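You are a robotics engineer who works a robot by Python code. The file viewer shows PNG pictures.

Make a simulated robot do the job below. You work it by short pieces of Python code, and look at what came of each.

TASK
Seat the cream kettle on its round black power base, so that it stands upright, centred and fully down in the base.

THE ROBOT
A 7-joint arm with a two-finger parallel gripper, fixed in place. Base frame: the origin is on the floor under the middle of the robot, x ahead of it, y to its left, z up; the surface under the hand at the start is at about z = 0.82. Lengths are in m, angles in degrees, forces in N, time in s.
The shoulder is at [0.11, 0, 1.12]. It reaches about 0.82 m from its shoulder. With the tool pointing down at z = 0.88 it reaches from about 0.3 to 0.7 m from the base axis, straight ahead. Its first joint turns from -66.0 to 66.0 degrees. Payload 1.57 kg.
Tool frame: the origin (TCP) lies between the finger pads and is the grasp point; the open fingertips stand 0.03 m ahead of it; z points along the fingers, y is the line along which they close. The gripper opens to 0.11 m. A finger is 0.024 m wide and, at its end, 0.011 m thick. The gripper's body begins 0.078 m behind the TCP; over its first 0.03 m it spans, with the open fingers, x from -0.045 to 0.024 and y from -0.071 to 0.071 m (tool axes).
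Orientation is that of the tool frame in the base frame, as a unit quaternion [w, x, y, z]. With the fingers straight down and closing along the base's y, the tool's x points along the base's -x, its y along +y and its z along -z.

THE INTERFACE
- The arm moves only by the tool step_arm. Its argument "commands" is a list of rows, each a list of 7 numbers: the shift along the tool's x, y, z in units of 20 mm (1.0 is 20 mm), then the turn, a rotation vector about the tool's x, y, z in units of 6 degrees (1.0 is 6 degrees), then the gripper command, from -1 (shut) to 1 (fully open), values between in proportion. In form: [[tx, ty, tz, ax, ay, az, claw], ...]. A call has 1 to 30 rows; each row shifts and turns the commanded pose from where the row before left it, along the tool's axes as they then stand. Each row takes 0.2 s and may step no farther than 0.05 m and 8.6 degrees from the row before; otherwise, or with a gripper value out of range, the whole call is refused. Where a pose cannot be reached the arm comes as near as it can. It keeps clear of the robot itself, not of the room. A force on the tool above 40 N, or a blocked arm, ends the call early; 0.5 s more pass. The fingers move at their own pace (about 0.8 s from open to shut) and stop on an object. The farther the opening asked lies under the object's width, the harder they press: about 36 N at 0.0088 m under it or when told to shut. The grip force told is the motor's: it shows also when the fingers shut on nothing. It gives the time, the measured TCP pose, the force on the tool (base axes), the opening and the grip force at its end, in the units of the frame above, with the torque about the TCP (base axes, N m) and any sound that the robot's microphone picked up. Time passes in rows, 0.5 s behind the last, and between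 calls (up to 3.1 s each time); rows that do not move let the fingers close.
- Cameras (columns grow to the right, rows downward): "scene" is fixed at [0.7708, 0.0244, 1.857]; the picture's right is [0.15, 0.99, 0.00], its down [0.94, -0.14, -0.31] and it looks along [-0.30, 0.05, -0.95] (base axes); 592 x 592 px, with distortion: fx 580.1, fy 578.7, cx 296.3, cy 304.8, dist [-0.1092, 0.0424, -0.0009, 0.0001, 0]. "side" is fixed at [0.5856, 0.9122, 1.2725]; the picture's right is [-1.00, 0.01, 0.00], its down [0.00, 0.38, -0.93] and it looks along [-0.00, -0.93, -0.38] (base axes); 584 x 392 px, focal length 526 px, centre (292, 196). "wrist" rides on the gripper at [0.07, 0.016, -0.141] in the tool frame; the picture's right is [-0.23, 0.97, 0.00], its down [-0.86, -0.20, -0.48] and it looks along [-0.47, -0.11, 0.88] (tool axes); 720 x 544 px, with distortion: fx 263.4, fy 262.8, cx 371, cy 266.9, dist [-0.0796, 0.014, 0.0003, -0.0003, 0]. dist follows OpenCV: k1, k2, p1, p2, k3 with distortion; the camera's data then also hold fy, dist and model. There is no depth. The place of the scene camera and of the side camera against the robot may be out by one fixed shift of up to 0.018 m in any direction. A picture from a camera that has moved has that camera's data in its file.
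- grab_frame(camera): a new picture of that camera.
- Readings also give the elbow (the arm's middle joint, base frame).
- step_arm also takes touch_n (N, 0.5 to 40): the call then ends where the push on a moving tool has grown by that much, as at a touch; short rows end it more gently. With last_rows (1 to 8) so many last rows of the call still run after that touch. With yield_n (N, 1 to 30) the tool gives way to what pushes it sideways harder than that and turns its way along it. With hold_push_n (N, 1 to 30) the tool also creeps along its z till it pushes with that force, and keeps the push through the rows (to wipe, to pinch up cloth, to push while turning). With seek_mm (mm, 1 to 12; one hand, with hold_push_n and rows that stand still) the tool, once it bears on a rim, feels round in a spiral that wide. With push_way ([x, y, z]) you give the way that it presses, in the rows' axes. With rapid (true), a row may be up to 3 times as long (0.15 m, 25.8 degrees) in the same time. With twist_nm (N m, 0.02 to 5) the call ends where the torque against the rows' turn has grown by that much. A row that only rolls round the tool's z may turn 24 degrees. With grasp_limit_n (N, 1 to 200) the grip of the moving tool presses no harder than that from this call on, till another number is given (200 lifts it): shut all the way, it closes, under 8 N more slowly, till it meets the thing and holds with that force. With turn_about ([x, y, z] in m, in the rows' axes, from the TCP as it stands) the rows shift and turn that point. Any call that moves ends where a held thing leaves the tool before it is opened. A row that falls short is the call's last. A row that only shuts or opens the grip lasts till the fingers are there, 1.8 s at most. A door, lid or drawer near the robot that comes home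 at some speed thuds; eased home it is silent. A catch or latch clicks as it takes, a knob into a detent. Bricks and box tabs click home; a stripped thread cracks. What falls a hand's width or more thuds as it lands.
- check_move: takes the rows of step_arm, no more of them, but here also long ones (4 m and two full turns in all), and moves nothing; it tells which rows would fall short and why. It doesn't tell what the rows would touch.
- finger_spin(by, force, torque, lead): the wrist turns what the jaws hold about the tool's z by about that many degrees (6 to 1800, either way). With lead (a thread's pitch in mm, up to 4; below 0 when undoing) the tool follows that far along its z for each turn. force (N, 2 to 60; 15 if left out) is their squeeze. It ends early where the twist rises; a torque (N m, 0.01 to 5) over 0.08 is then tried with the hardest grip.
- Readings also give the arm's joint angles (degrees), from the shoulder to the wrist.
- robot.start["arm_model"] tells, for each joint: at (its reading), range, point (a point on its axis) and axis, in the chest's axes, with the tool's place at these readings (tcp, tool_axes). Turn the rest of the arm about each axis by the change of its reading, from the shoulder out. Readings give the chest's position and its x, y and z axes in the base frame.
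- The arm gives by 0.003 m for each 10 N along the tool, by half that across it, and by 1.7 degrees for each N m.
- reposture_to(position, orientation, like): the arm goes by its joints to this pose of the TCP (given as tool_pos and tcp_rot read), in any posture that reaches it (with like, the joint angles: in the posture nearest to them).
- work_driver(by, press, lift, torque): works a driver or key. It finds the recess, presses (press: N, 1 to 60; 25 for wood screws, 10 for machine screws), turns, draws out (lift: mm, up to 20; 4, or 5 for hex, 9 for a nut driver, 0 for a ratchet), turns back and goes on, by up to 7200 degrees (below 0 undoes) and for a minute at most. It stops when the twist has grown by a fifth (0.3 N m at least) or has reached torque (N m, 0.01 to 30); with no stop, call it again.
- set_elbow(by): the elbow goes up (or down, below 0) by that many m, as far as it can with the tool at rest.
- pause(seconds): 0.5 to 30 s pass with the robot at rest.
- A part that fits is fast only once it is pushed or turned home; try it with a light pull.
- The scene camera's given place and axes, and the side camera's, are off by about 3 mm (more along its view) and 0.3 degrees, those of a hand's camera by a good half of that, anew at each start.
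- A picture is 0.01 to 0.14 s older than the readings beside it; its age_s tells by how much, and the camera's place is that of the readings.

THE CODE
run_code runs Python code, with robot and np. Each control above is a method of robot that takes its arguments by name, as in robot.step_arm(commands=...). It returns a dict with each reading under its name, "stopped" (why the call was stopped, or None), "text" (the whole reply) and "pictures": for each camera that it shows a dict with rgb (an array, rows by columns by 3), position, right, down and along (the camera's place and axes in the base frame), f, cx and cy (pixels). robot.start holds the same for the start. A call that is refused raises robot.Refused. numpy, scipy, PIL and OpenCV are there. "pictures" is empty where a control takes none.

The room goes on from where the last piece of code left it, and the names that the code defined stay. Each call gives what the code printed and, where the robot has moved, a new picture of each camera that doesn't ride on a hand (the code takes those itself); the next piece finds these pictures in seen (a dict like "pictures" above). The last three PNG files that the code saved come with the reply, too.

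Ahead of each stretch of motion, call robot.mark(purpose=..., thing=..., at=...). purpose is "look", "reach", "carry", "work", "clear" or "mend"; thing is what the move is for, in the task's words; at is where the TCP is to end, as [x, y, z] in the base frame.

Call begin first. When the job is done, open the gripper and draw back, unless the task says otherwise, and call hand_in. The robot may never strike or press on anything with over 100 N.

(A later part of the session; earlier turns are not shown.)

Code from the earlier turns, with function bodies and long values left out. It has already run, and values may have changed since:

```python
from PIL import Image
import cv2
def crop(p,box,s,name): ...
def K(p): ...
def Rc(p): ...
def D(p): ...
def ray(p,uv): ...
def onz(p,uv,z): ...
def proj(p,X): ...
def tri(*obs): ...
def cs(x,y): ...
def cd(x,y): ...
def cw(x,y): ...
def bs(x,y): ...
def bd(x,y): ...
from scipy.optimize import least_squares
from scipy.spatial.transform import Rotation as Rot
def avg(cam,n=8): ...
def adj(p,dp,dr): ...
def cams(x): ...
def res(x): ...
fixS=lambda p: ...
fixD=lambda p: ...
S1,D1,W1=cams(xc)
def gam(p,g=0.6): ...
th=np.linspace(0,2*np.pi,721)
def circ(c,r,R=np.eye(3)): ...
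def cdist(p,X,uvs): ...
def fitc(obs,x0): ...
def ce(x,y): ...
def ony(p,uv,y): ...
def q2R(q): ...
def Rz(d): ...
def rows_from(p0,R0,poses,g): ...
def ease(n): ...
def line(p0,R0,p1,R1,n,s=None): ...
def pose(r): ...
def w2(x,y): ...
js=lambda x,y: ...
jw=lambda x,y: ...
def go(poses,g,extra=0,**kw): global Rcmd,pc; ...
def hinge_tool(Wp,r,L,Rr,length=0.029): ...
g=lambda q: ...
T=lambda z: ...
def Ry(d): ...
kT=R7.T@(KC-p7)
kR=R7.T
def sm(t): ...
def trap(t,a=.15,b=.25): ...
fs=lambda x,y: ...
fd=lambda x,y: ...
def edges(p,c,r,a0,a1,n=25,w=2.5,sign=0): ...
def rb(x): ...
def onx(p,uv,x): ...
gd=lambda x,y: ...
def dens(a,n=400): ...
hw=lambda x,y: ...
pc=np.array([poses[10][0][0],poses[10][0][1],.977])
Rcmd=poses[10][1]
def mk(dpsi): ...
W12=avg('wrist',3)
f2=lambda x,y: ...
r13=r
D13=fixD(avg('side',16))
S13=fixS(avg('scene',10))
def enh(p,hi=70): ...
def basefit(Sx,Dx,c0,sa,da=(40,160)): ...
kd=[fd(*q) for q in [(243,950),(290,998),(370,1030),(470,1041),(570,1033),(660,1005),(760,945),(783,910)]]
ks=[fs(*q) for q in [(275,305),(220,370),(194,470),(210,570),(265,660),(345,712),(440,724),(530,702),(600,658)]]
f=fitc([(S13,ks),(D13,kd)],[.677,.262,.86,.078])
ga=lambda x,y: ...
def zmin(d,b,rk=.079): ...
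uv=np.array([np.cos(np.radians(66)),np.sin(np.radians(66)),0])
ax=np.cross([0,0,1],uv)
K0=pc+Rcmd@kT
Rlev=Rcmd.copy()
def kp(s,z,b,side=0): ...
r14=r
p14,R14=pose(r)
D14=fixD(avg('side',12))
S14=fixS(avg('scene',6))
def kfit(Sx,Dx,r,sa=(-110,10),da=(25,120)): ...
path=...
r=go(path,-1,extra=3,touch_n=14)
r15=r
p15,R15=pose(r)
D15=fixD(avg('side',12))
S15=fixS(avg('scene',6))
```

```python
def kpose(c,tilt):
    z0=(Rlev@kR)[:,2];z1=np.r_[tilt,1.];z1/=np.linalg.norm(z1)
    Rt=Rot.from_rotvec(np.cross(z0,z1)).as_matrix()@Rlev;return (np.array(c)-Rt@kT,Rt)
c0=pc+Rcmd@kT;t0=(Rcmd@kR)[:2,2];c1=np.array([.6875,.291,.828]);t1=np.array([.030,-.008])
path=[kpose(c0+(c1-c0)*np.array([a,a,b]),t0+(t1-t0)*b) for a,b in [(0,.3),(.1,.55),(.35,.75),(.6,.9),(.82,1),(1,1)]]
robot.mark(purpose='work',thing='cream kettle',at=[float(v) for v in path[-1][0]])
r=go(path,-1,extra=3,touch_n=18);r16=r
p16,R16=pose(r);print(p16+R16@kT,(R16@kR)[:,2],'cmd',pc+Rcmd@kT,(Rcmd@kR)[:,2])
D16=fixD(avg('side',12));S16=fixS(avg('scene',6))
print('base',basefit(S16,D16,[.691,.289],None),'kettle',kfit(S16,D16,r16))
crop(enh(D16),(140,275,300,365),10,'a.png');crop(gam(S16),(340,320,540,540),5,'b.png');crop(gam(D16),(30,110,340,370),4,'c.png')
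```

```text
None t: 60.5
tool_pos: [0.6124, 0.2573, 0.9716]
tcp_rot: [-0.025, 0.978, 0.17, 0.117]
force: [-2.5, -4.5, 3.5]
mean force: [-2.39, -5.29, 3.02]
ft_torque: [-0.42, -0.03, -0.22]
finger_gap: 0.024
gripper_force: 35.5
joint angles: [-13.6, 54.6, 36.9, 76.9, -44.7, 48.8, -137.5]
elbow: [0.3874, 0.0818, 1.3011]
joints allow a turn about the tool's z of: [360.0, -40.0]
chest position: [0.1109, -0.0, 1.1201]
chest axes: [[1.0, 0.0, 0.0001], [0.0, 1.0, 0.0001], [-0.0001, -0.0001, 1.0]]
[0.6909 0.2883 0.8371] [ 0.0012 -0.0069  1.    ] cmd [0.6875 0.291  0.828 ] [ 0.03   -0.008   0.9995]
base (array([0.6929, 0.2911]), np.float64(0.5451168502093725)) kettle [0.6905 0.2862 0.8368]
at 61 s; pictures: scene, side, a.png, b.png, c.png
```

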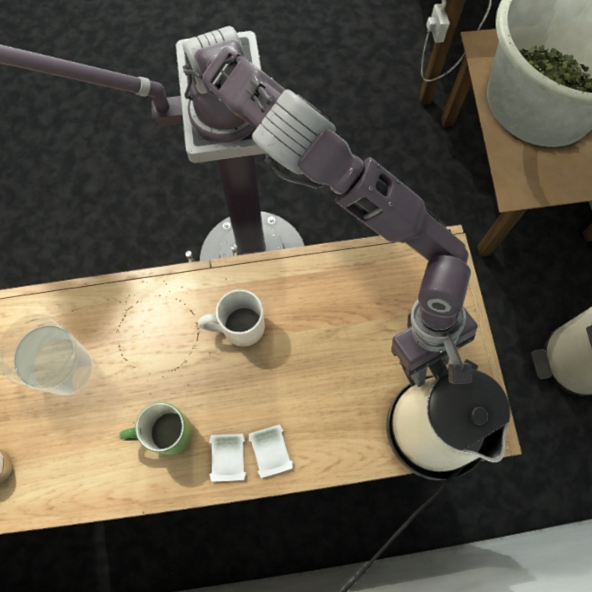

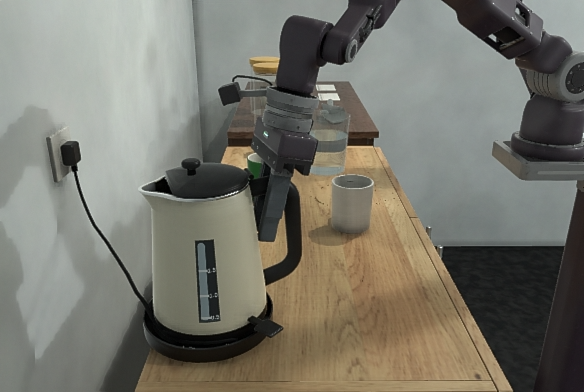

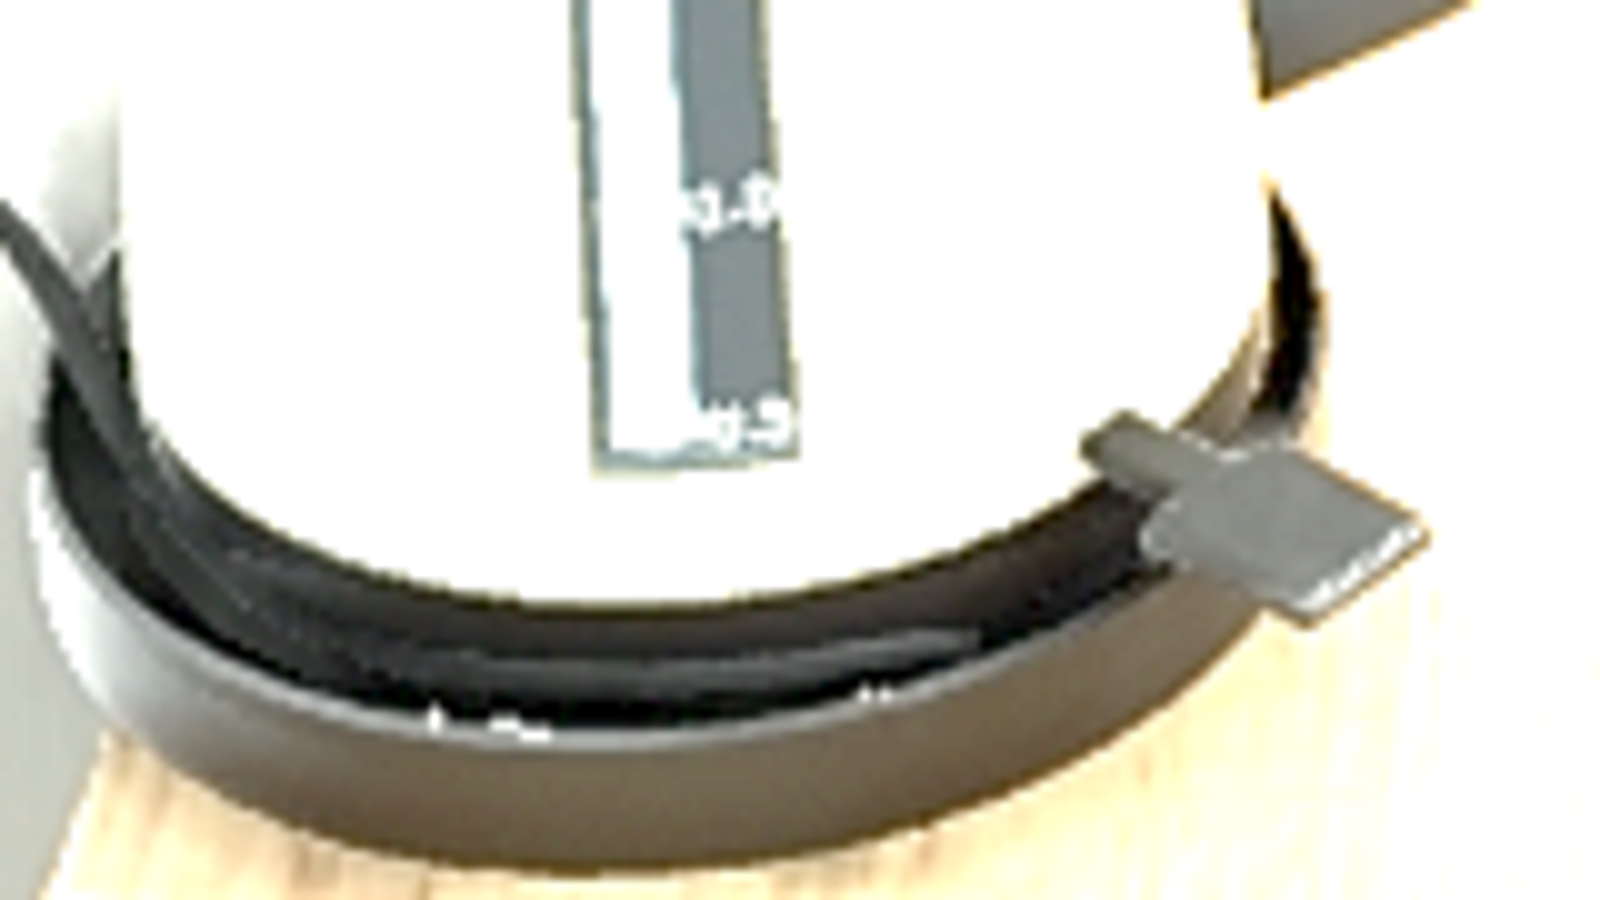

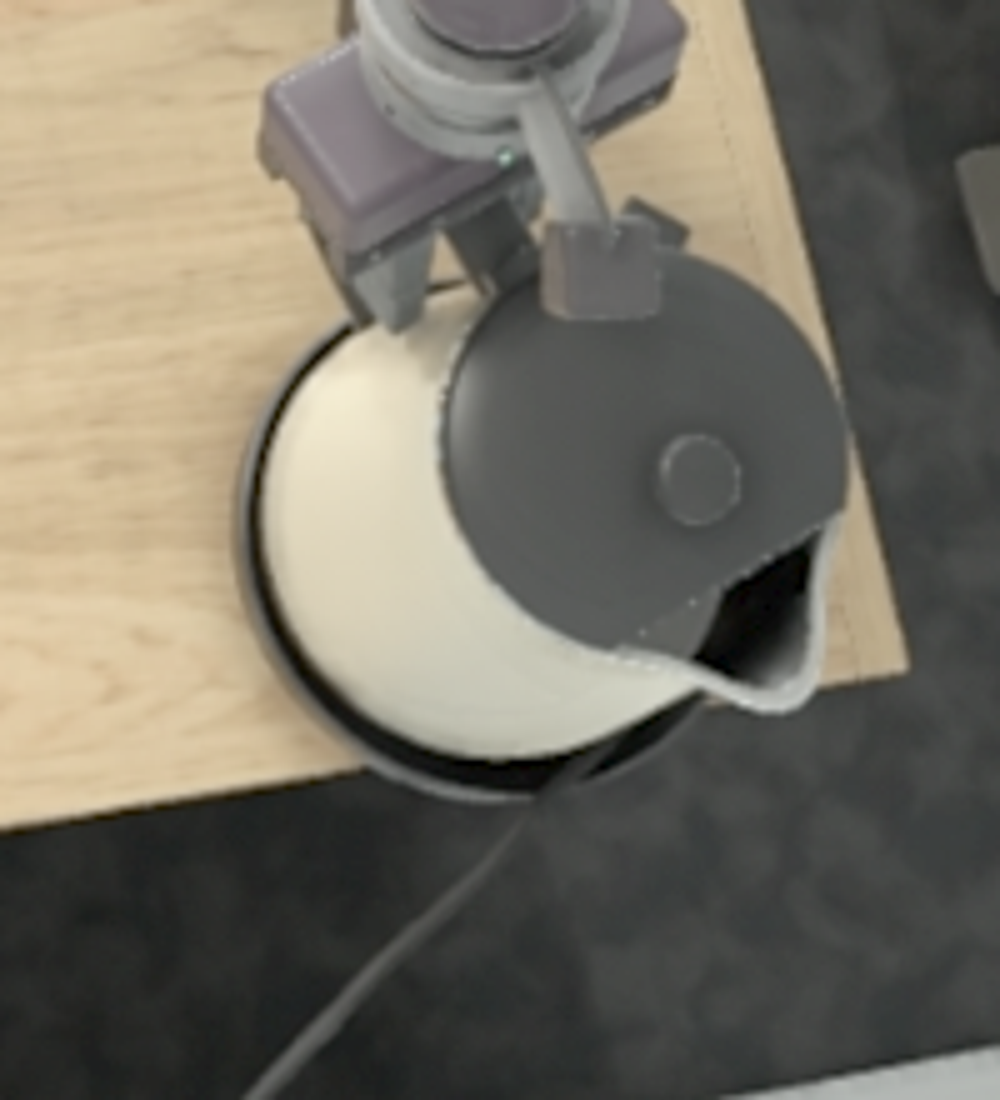

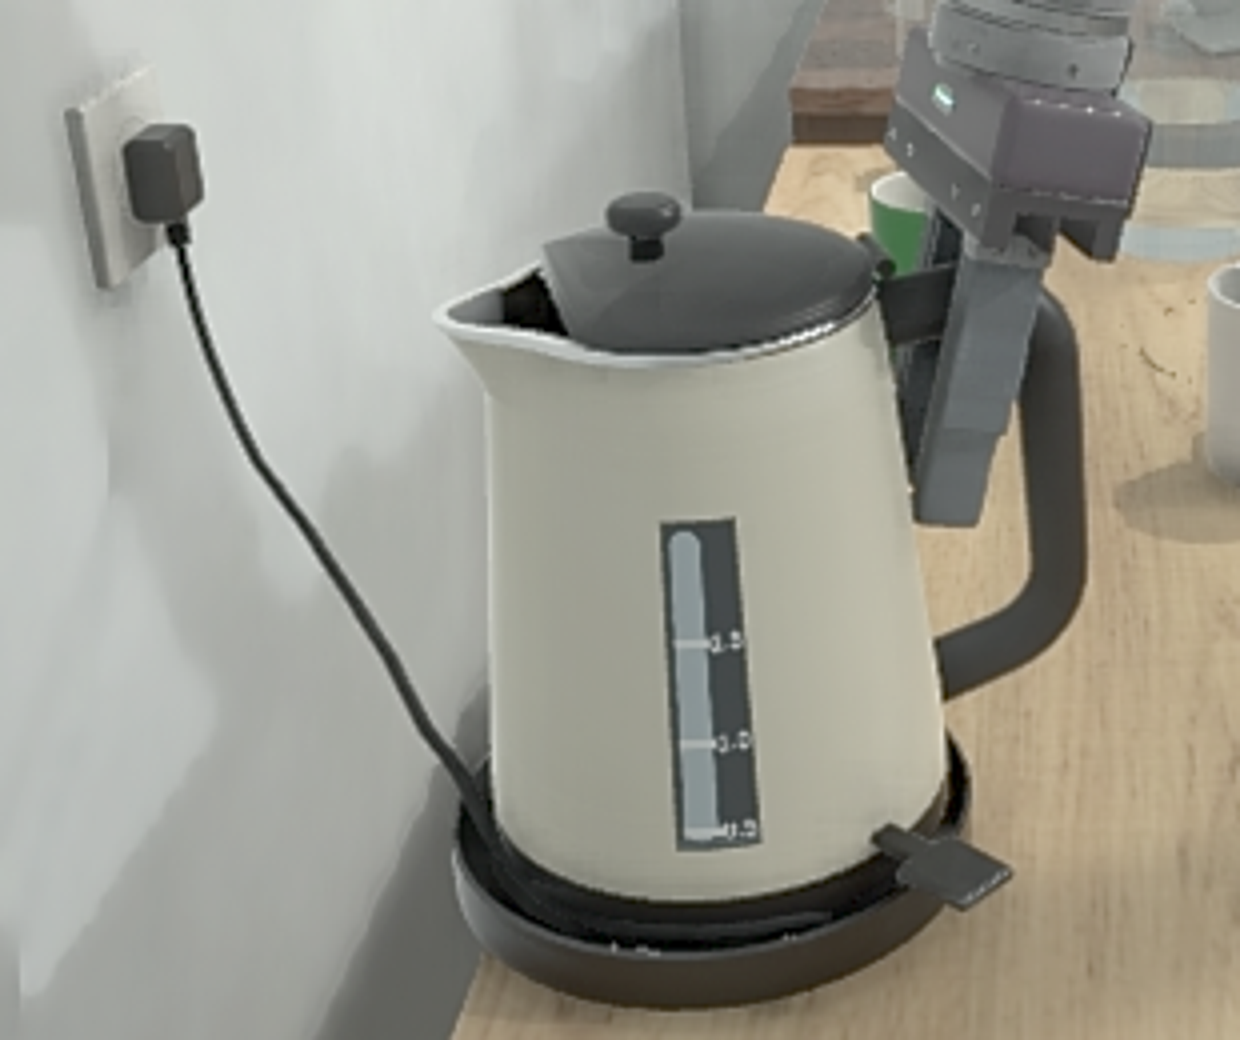

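```python
def report(tag,b0):
    global Dn,Sn
    p,R=pose(r);print('kin',p+R@kT,(R@kR)[:,2],'cmd',pc+Rcmd@kT,(Rcmd@kR)[:,2])
    Dn=fixD(avg('side',12));Sn=fixS(avg('scene',6))
    k=kfit(Sn,Dn,r);b=basefit(Sn,Dn,b0 if b0 is not None else k[:2]+[.002,.004],(-150,-60));print('base',b,basefit(Sn,Dn,b[0],None),'kettle',k,'offset',b[0]-k[:2])
    if 'mean force' in r:
        F=np.array(r['mean force'])+[0,0,13.8];com=R@(kT+kR@np.array([.008,0,.07]));tq=np.array(r['ft_torque'])-np.cross(com,[0,0,-13.8]);rz=(R@kT)[2]
        print('F',F,'CoP',np.array([(rz*F[0]-tq[1])/F[2],(tq[0]+rz*F[1])/F[2]])-(R@kT)[:2])
    crop(enh(Dn),(140,265,300,365),9,'a.png');crop(gam(Sn),(340,320,540,540),5,'b.png');crop(gam(Dn),(30,110,340,370),4,'c.png')
print('before',basefit(S16,D16,[.693,.291],(-150,-60)),'start',basefit(S1,D1,[.677,.262],(-150,-60)))
c0=pc+Rcmd@kT;t0=(Rcmd@kR)[:2,2];c1=np.array([.6825,.2745,.8272]);t1=np.array([.030,.017])
path=[kpose(c0+(c1-c0)*np.array([a,a,b]),t0+(t1-t0)*b) for a,b in [(.14,.4),(.3,.8),(.47,1),(.65,1),(.83,1),(1,1)]]
robot.mark(purpose='mend',thing='round black power base',at=[.596,.213,.971])
r=go(path,-1,extra=3,touch_n=25);r17=r
report('17',[.689,.281])
```

```text
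before (array([0.6941, 0.2912]), np.float64(0.4090889122395586)) start (array([0.6774, 0.2626]), np.float64(0.5707117437564444))
None t: 62.5
tool_pos: [0.6095, 0.2516, 0.9708]
tcp_rot: [-0.026, 0.977, 0.177, 0.119]
force: [1.2, 5.6, 2.6]
mean force: [1.0, 6.26, 3.64]
ft_torque: [0.09, -0.06, 0.16]
finger_gap: 0.024
gripper_force: 35.6
joint angles: [-12.6, 53.3, 36.6, 79.9, -45.0, 46.8, -137.5]
elbow: [0.3807, 0.0775, 1.307]
joints allow a turn about the tool's z of: [360.0, -40.0]
chest position: [0.111, 0.0002, 1.1201]
chest axes: [[1.0, 0.0, 0.0], [0.0, 1.0, -0.0001], [0.0, 0.0001, 1.0]]
kin [0.6881 0.2838 0.8367] [-0.0028 -0.008   1.    ] cmd [0.6825 0.2745 0.8272] [0.03   0.017  0.9994]
base (array([0.6925, 0.2875]), np.float64(0.4235395432932631)) (array([0.6915, 0.2873]), np.float64(0.41143385582520875)) kettle [0.6885 0.2822 0.8384] offset [0.004  0.0053]
F [ 1.    6.26 17.44] CoP [-0.0267 -0.0524]
at 63 s; pictures: scene, side, a.png, b.png, c.png
```

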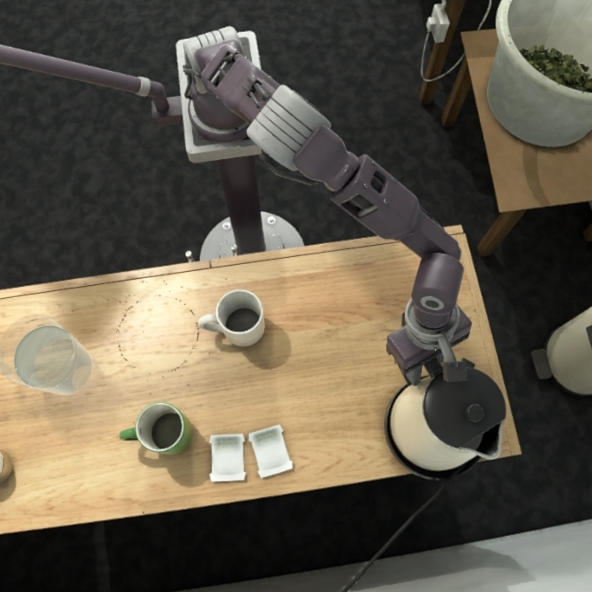

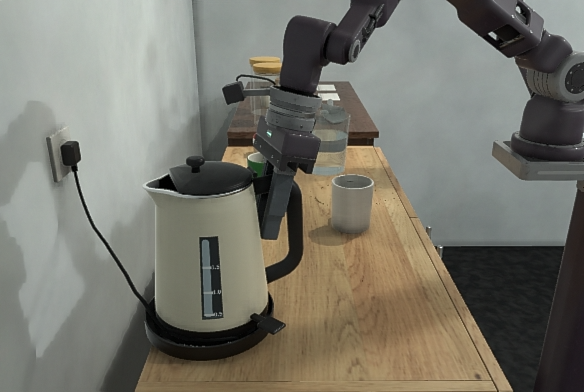

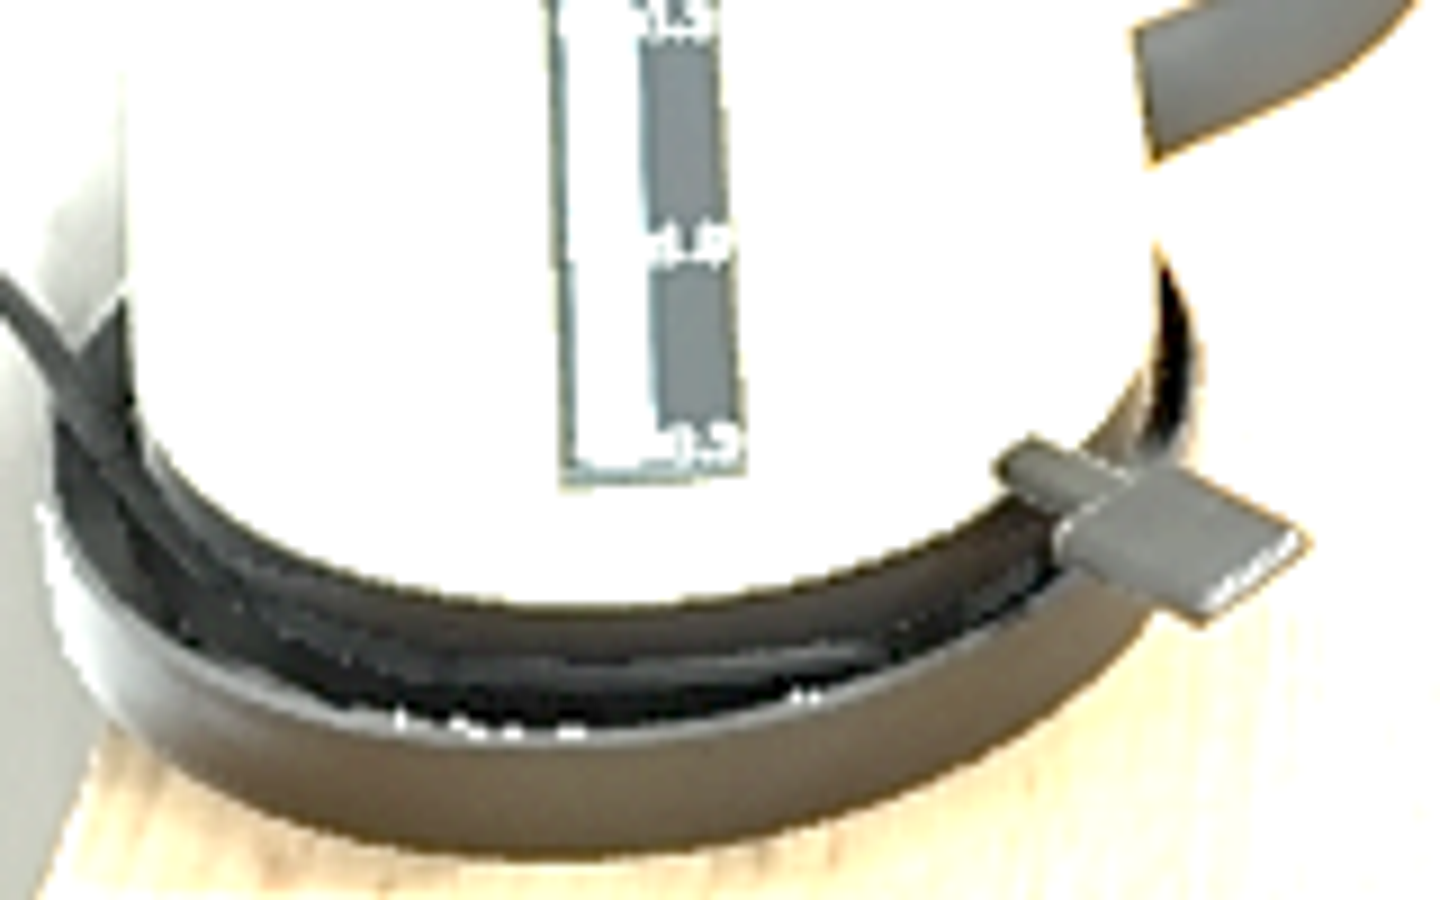

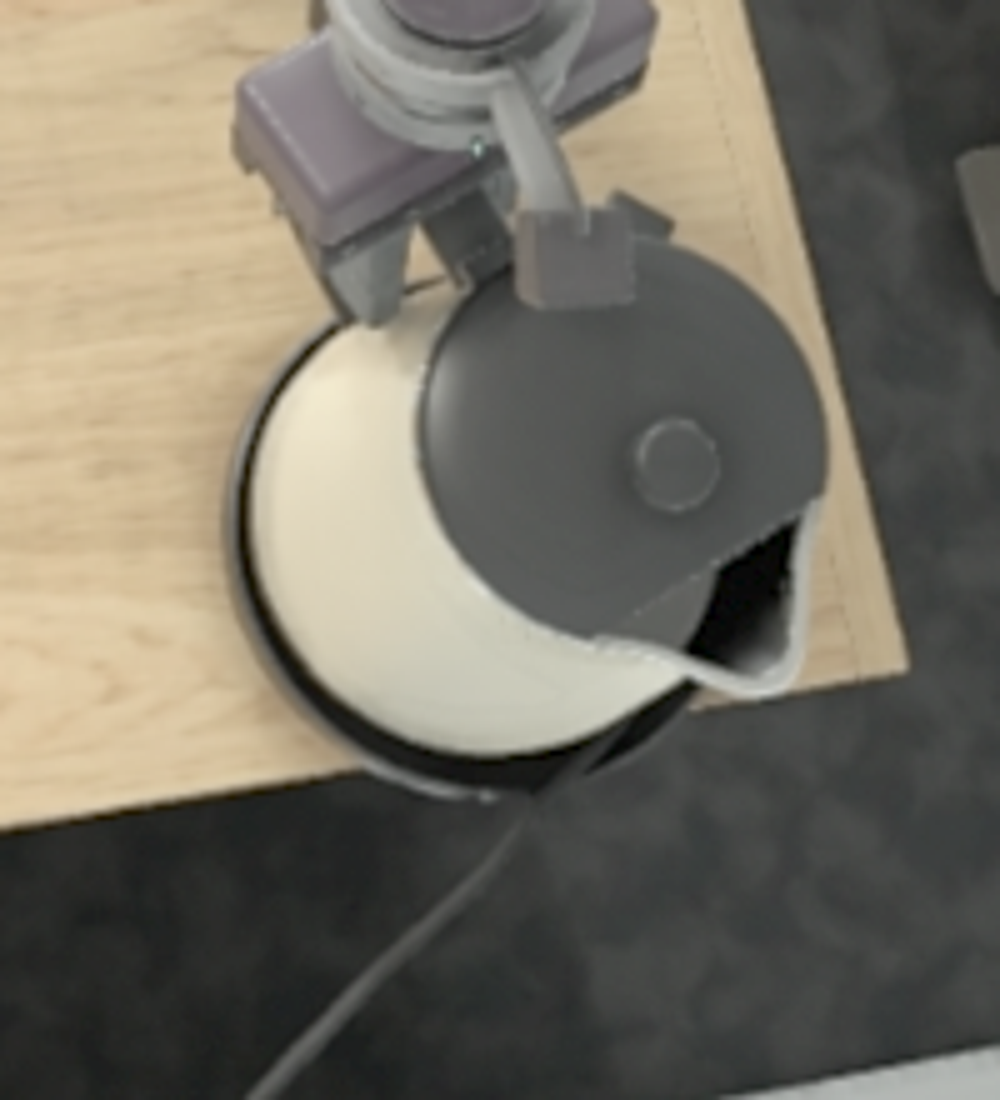

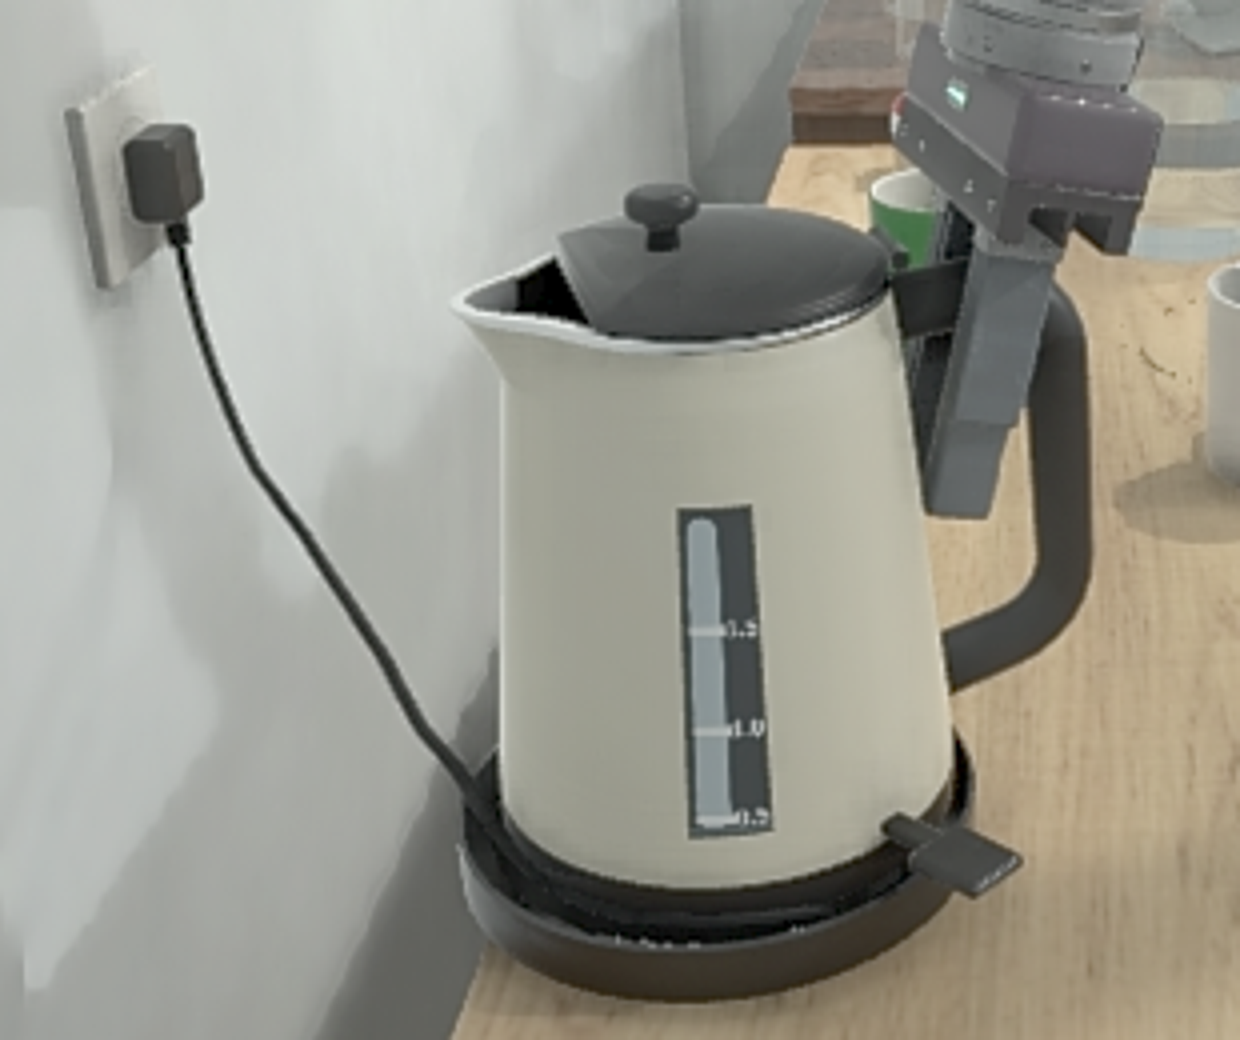

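```python
D17,S17=Dn,Sn
c0=pc+Rcmd@kT;t0=(Rcmd@kR)[:2,2];c1=c0+[-.021,-.033,0];t1=np.array([.033,.019])
path=[kpose(c0+(c1-c0)*a,t0+(t1-t0)*min(1,3*a)) for a in np.arange(1,11)/10]
r=go(path,-1,extra=3,touch_n=15);r18=r
report('18',None);D18,S18=Dn,Sn
W18=avg('wrist',3)
```

```text
None t: 65.3
tool_pos: [0.5894, 0.2172, 0.971]
tcp_rot: [-0.021, 0.977, 0.179, 0.115]
force: [1.2, 4.1, 0.7]
mean force: [1.42, 4.07, 0.44]
ft_torque: [-0.1, 0.06, 0.24]
finger_gap: 0.024
gripper_force: 36.1
joint angles: [-8.8, 48.4, 35.2, 90.8, -45.1, 41.2, -136.4]
elbow: [0.3714, 0.0565, 1.3266]
joints allow a turn about the tool's z of: [360.0, -50.0]
chest position: [0.111, 0.0002, 1.1201]
chest axes: [[1.0, 0.0, 0.0], [0.0, 1.0, -0.0001], [0.0, 0.0001, 1.0]]
kin [0.6671 0.2481 0.836 ] [0.0031 0.0037 1.    ] cmd [0.6615 0.2415 0.8272] [0.033  0.019  0.9993]
base (array([0.6765, 0.2547]), np.float64(0.29983598055481353)) (array([0.6758, 0.2546]), np.float64(0.1630023962802673)) kettle [0.6713 0.2488 0.8406] offset [0.0052 0.0058]
F [ 1.42  4.07 14.24] CoP [-0.0271 -0.0491]
at 65 s; pictures: scene, side, a.png, b.png, c.png
```

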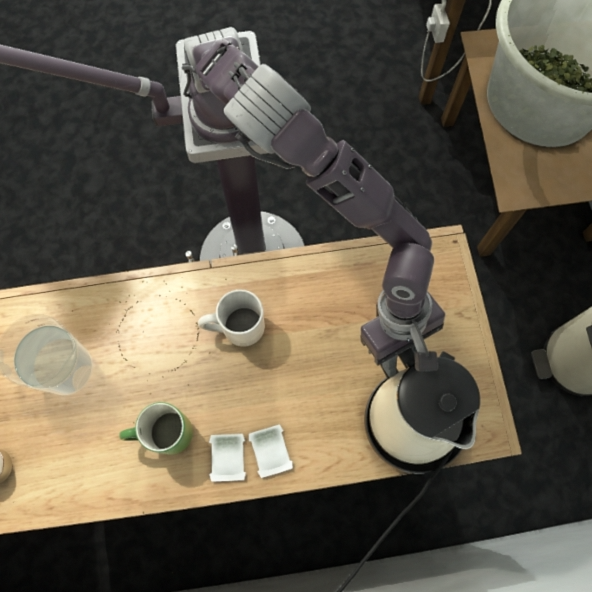

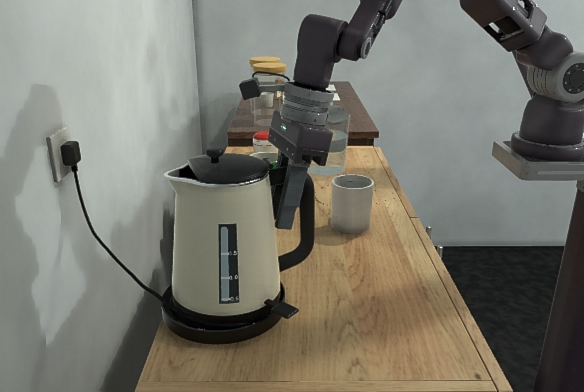

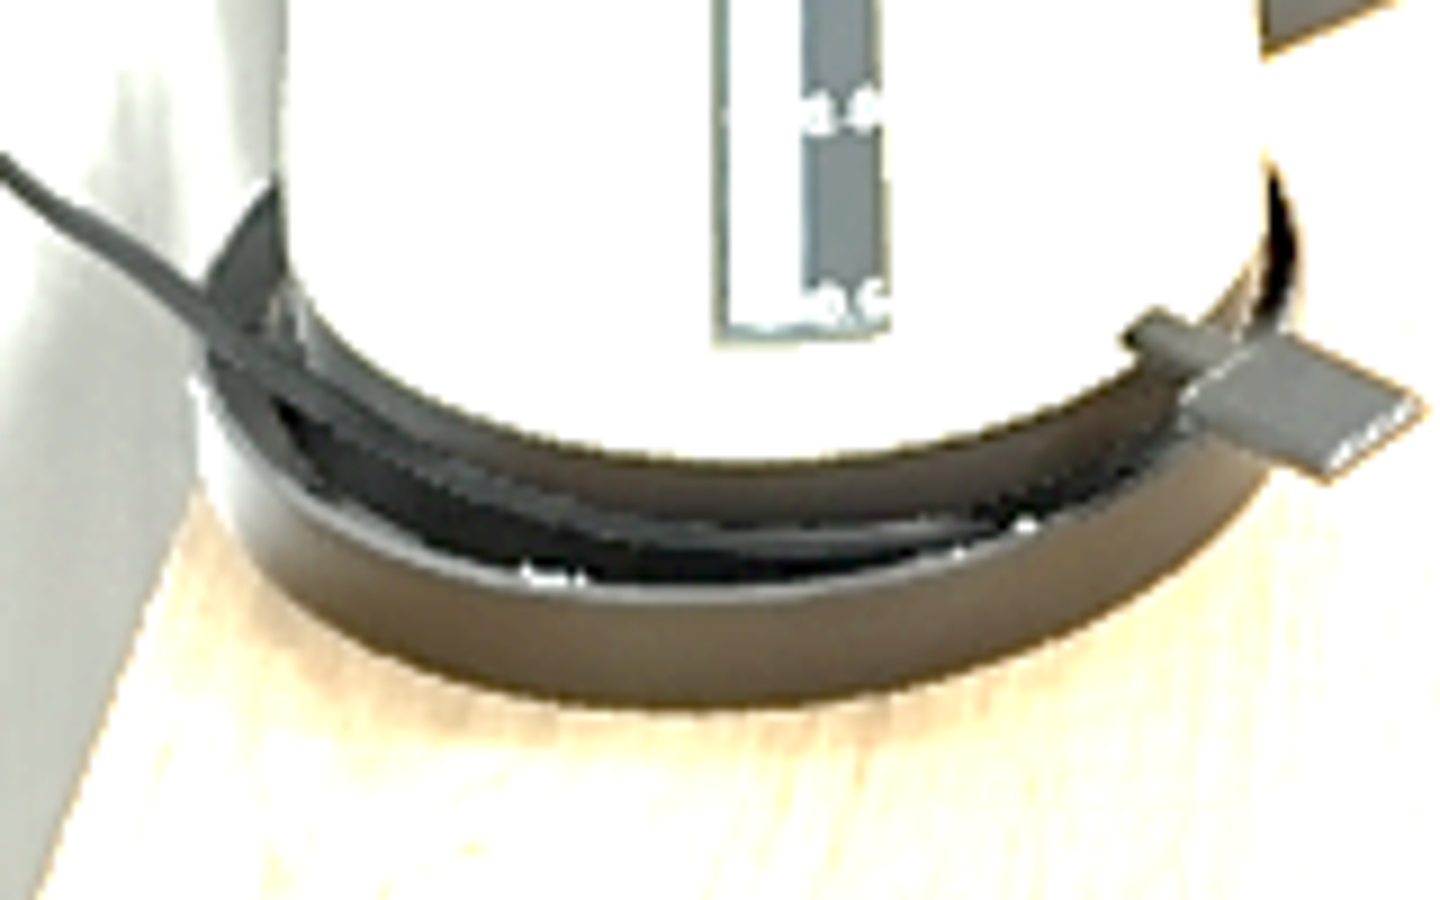

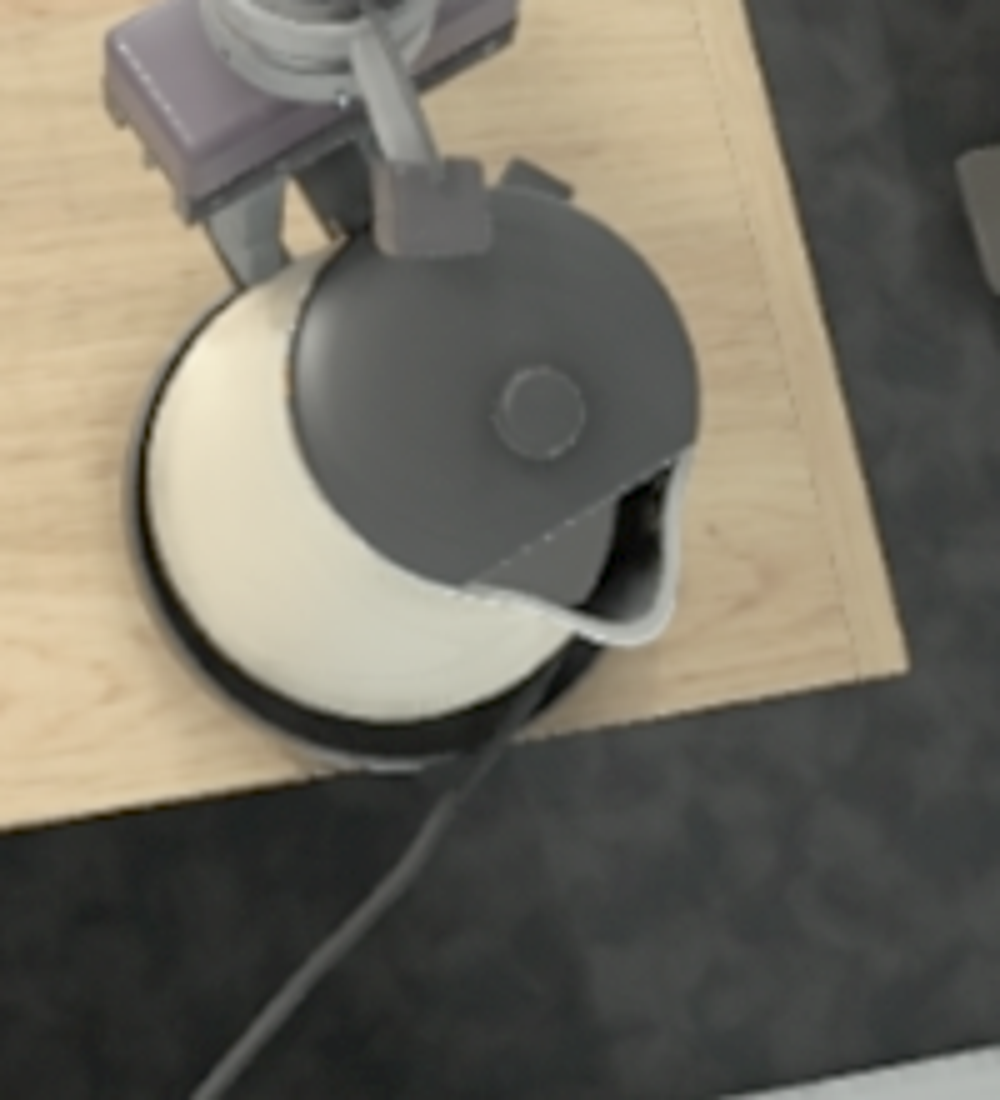

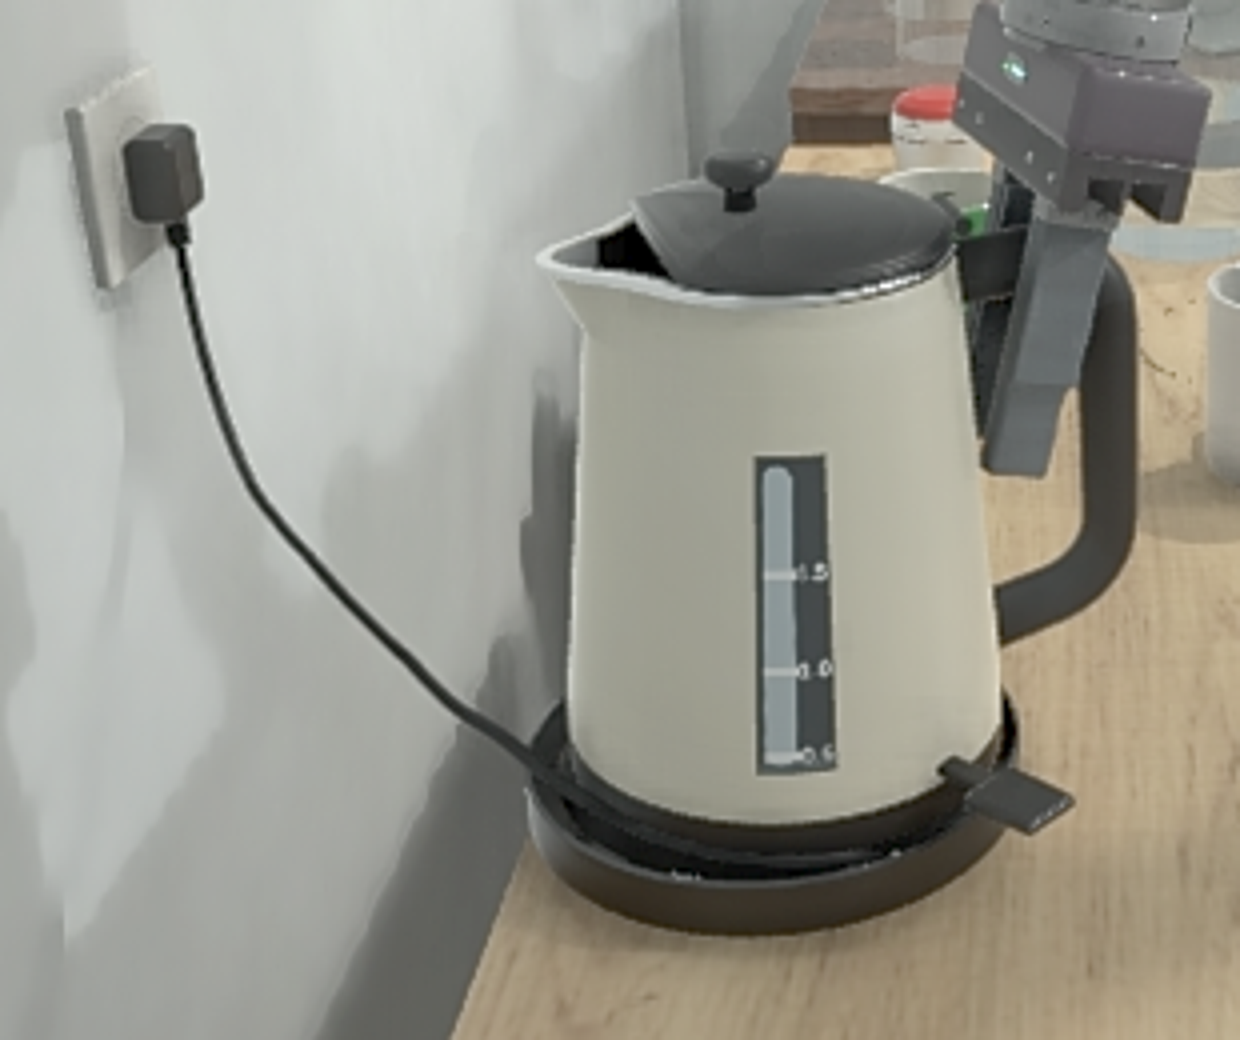

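```python
g4=lambda x,y:(30+x/4-.5,110+y/4-.5)
def match(ref,uv,img,uv0,h=10,s=4):
    T=cv2.getRectSubPix(ref['rgb'].mean(2).astype(np.float32),(2*h+1,2*h+1),tuple(map(float,uv)))
    I=img['rgb'].mean(2).astype(np.float32);best=None
    for dx in np.arange(-s,s+.01,.2):
        for dy in np.arange(-s,s+.01,.2):
            q=(float(uv0[0]+dx),float(uv0[1]+dy));Pp=cv2.getRectSubPix(I,(2*h+1,2*h+1),q);c=np.corrcoef(T.ravel(),Pp.ravel())[0,1]
            if best is None or c>best[0]: best=(c,q)
    return best[1]
def full(Sx,Dx,ks_,kd_,psi):
    kn,_=tri((Sx,match(S13,fs(609,438),Sx,ks_,s=2)),(Dx,match(D13,fd(422,205),Dx,kd_,h=7,s=2)))
    kl=Rz(psi)@np.array([-.0135,0,.2205]);Rk=np.eye(3);c=kn-kl
    for it in range(4):
        cc=c+Rk[:,2]*.0165
        es=edges(Sx,cc,.080,-130,10,sign=-1,w=4 if it==0 else 2.5);ed=edges(Dx,cc,.080,25,115,sign=-1,w=4 if it==0 else 2.5)
        cc=least_squares(lambda x:np.r_[cdist(Sx,circ(x,.080,Rk),es),cdist(Dx,circ(x,.080,Rk),ed)],cc,diff_step=1e-3,loss='soft_l1').x
        v=kn-cc;v0=kl-[0,0,.0165];Rk=Rot.from_rotvec(np.cross(v0,v)/np.linalg.norm(v)/np.linalg.norm(v0)).as_matrix();c=cc-Rk[:,2]*.0165
    return 'centre',c,'tilt',Rk[:2,2],'z by knob',round((kn-Rk@kl)[2],4)
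print(13,full(S13,D13,fs(609,438),fd(422,205),200))
print(14,full(S14,D14,fs(672,456),fd(386,247),200))
print(15,full(S15,D15,fs(694,457),g4(661,210),200))
print(16,full(S16,D16,fs(698,480),g4(644,215),200))
print(17,full(S17,D17,fs(676,464),g4(660,206),200))
print(18,full(S18,D18,fs(540,412),g4(739,170),200))
crop(enh(D18,50),(150,285,300,350),11,'a.png');Image.fromarray(np.hstack([W12['rgb'],W18['rgb']])).save('b.png')
```

```text
13 ('centre', array([0.676 , 0.2627, 0.8464]), 'tilt', array([0.0023, 0.0001]), 'z by knob', np.float64(0.8455))
14 ('centre', array([0.6817, 0.2688, 0.8417]), 'tilt', array([0.0067, 0.0563]), 'z by knob', np.float64(0.8401))
15 ('centre', array([0.6859, 0.2809, 0.8395]), 'tilt', array([-0.0057,  0.0306]), 'z by knob', np.float64(0.8389))
16 ('centre', array([0.6907, 0.2859, 0.8377]), 'tilt', array([-0.0018,  0.0069]), 'z by knob', np.float64(0.8373))
17 ('centre', array([0.6891, 0.2824, 0.8388]), 'tilt', array([-0.0156, -0.0043]), 'z by knob', np.float64(0.8381))
18 ('centre', array([0.6727, 0.2498, 0.8398]), 'tilt', array([-0.0321, -0.0116]), 'z by knob', np.float64(0.8391))
at 65 s; pictures: a.png, b.png
```

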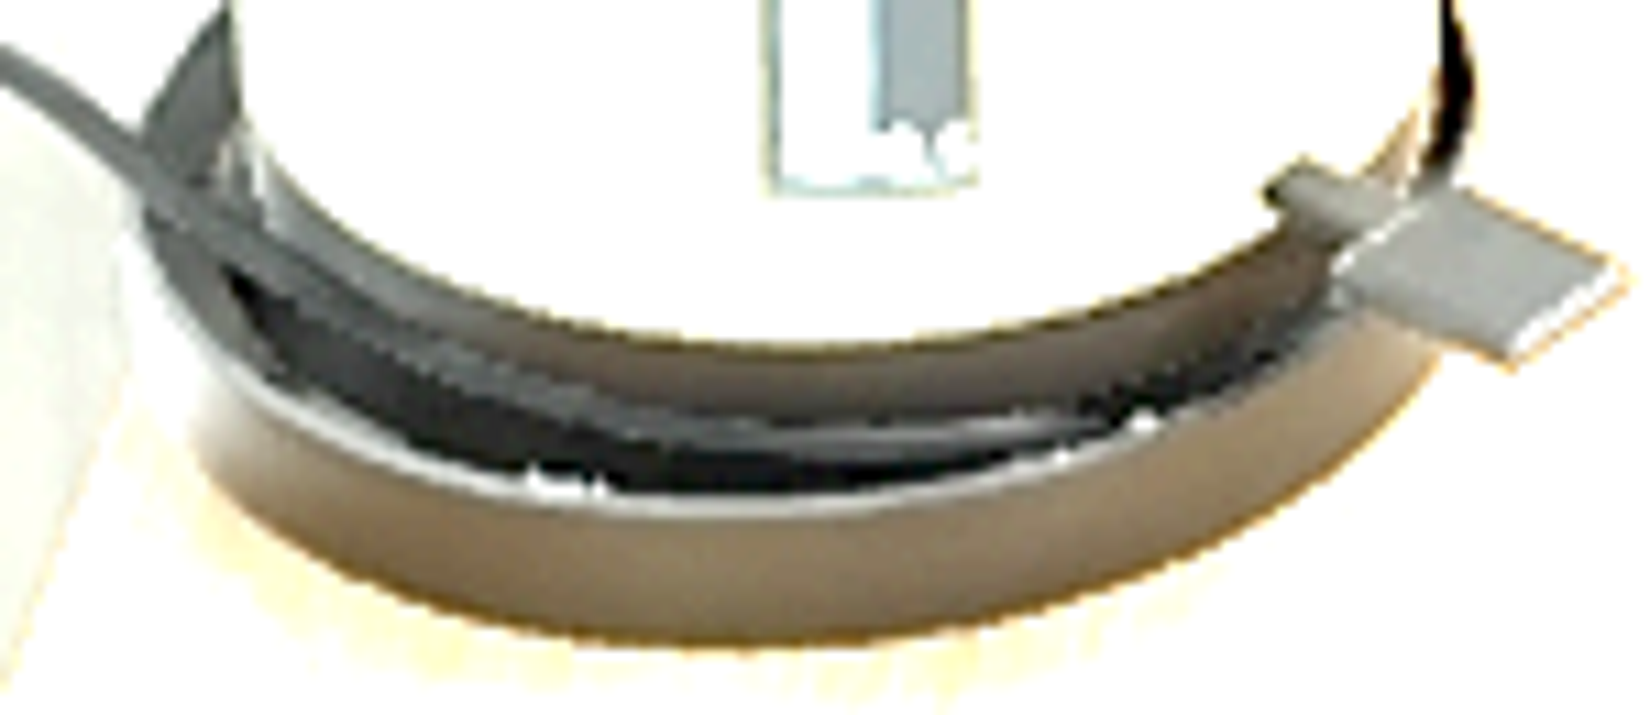

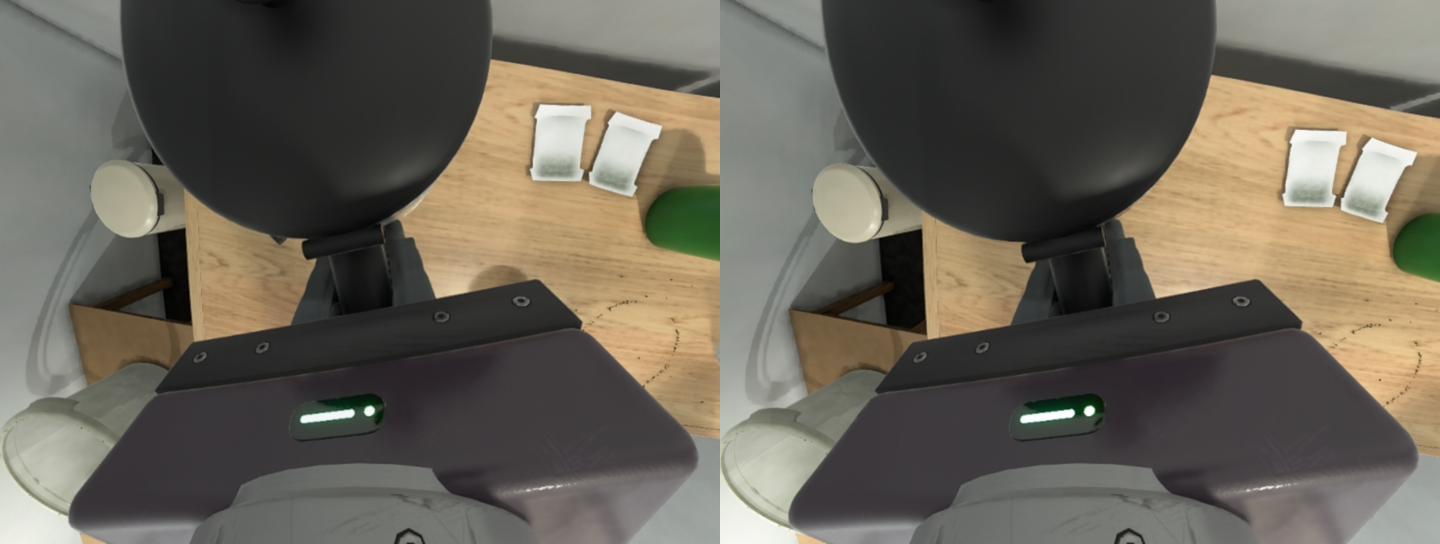

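```python
X=onz(D18,(150+1130/11-.5,285+422/11-.5),.838);print('root azimuth',np.degrees(np.arctan2(X[1]-.2547,X[0]-.6762)))
def kpose2(c,tilt,yaw):
    Rl=Rz(yaw)@Rlev;z0=(Rl@kR)[:,2];z1=np.r_[tilt,1.];z1/=np.linalg.norm(z1)
    Rt=Rot.from_rotvec(np.cross(z0,z1)).as_matrix()@Rl;return (np.array(c)-Rt@kT,Rt)
c0=pc+Rcmd@kT;t0=(Rcmd@kR)[:2,2];c1=np.array([.6732,.2595,.828]);t1=np.array([.030,-.005])
path=[kpose2(c0+(c1-c0)*a,t0+(t1-t0)*a,y) for a,y in [(.2,0),(.4,0),(.55,1),(.67,3),(.78,5),(.88,7),(.96,9),(1,11),(1,12)]]
robot.mark(purpose='work',thing='cream kettle',at=[float(v) for v in path[-1][0]])
r=go(path,-1,extra=3,touch_n=22);r19=r
report('19',[.677,.256]);D19,S19=Dn,Sn
```

```text
root azimuth 125.59463648915482
None t: 67.9
tool_pos: [0.6087, 0.2121, 0.9704]
tcp_rot: [-0.039, 0.957, 0.266, 0.112]
force: [-0.5, -0.8, 5.5]
mean force: [-0.88, -1.41, 4.05]
ft_torque: [-0.31, 0.15, -0.45]
finger_gap: 0.024
gripper_force: 36.3
joint angles: [-3.7, 52.1, 41.5, 85.6, -45.4, 44.6, -151.2]
elbow: [0.385, 0.0335, 1.309]
joints allow a turn about the tool's z of: [360.0, -30.0]
chest position: [0.1109, 0.0001, 1.1201]
chest axes: [[1.0, 0.0, 0.0001], [0.0, 1.0, 0.0], [-0.0001, 0.0, 1.0]]
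kin [0.6788 0.2585 0.8357] [ 0.0078 -0.0103  0.9999] cmd [0.6732 0.2595 0.828 ] [ 0.03   -0.005   0.9995]
base (array([0.6761, 0.255 ]), np.float64(0.4971160180420398)) (array([0.6756, 0.255 ]), np.float64(0.16450671195051816)) kettle [0.6785 0.2552 0.8365] offset [-0.0024 -0.0002]
F [-0.88 -1.41 17.85] CoP [-0.0225 -0.021 ]
at 68 s; pictures: scene, side, a.png, b.png, c.png
```

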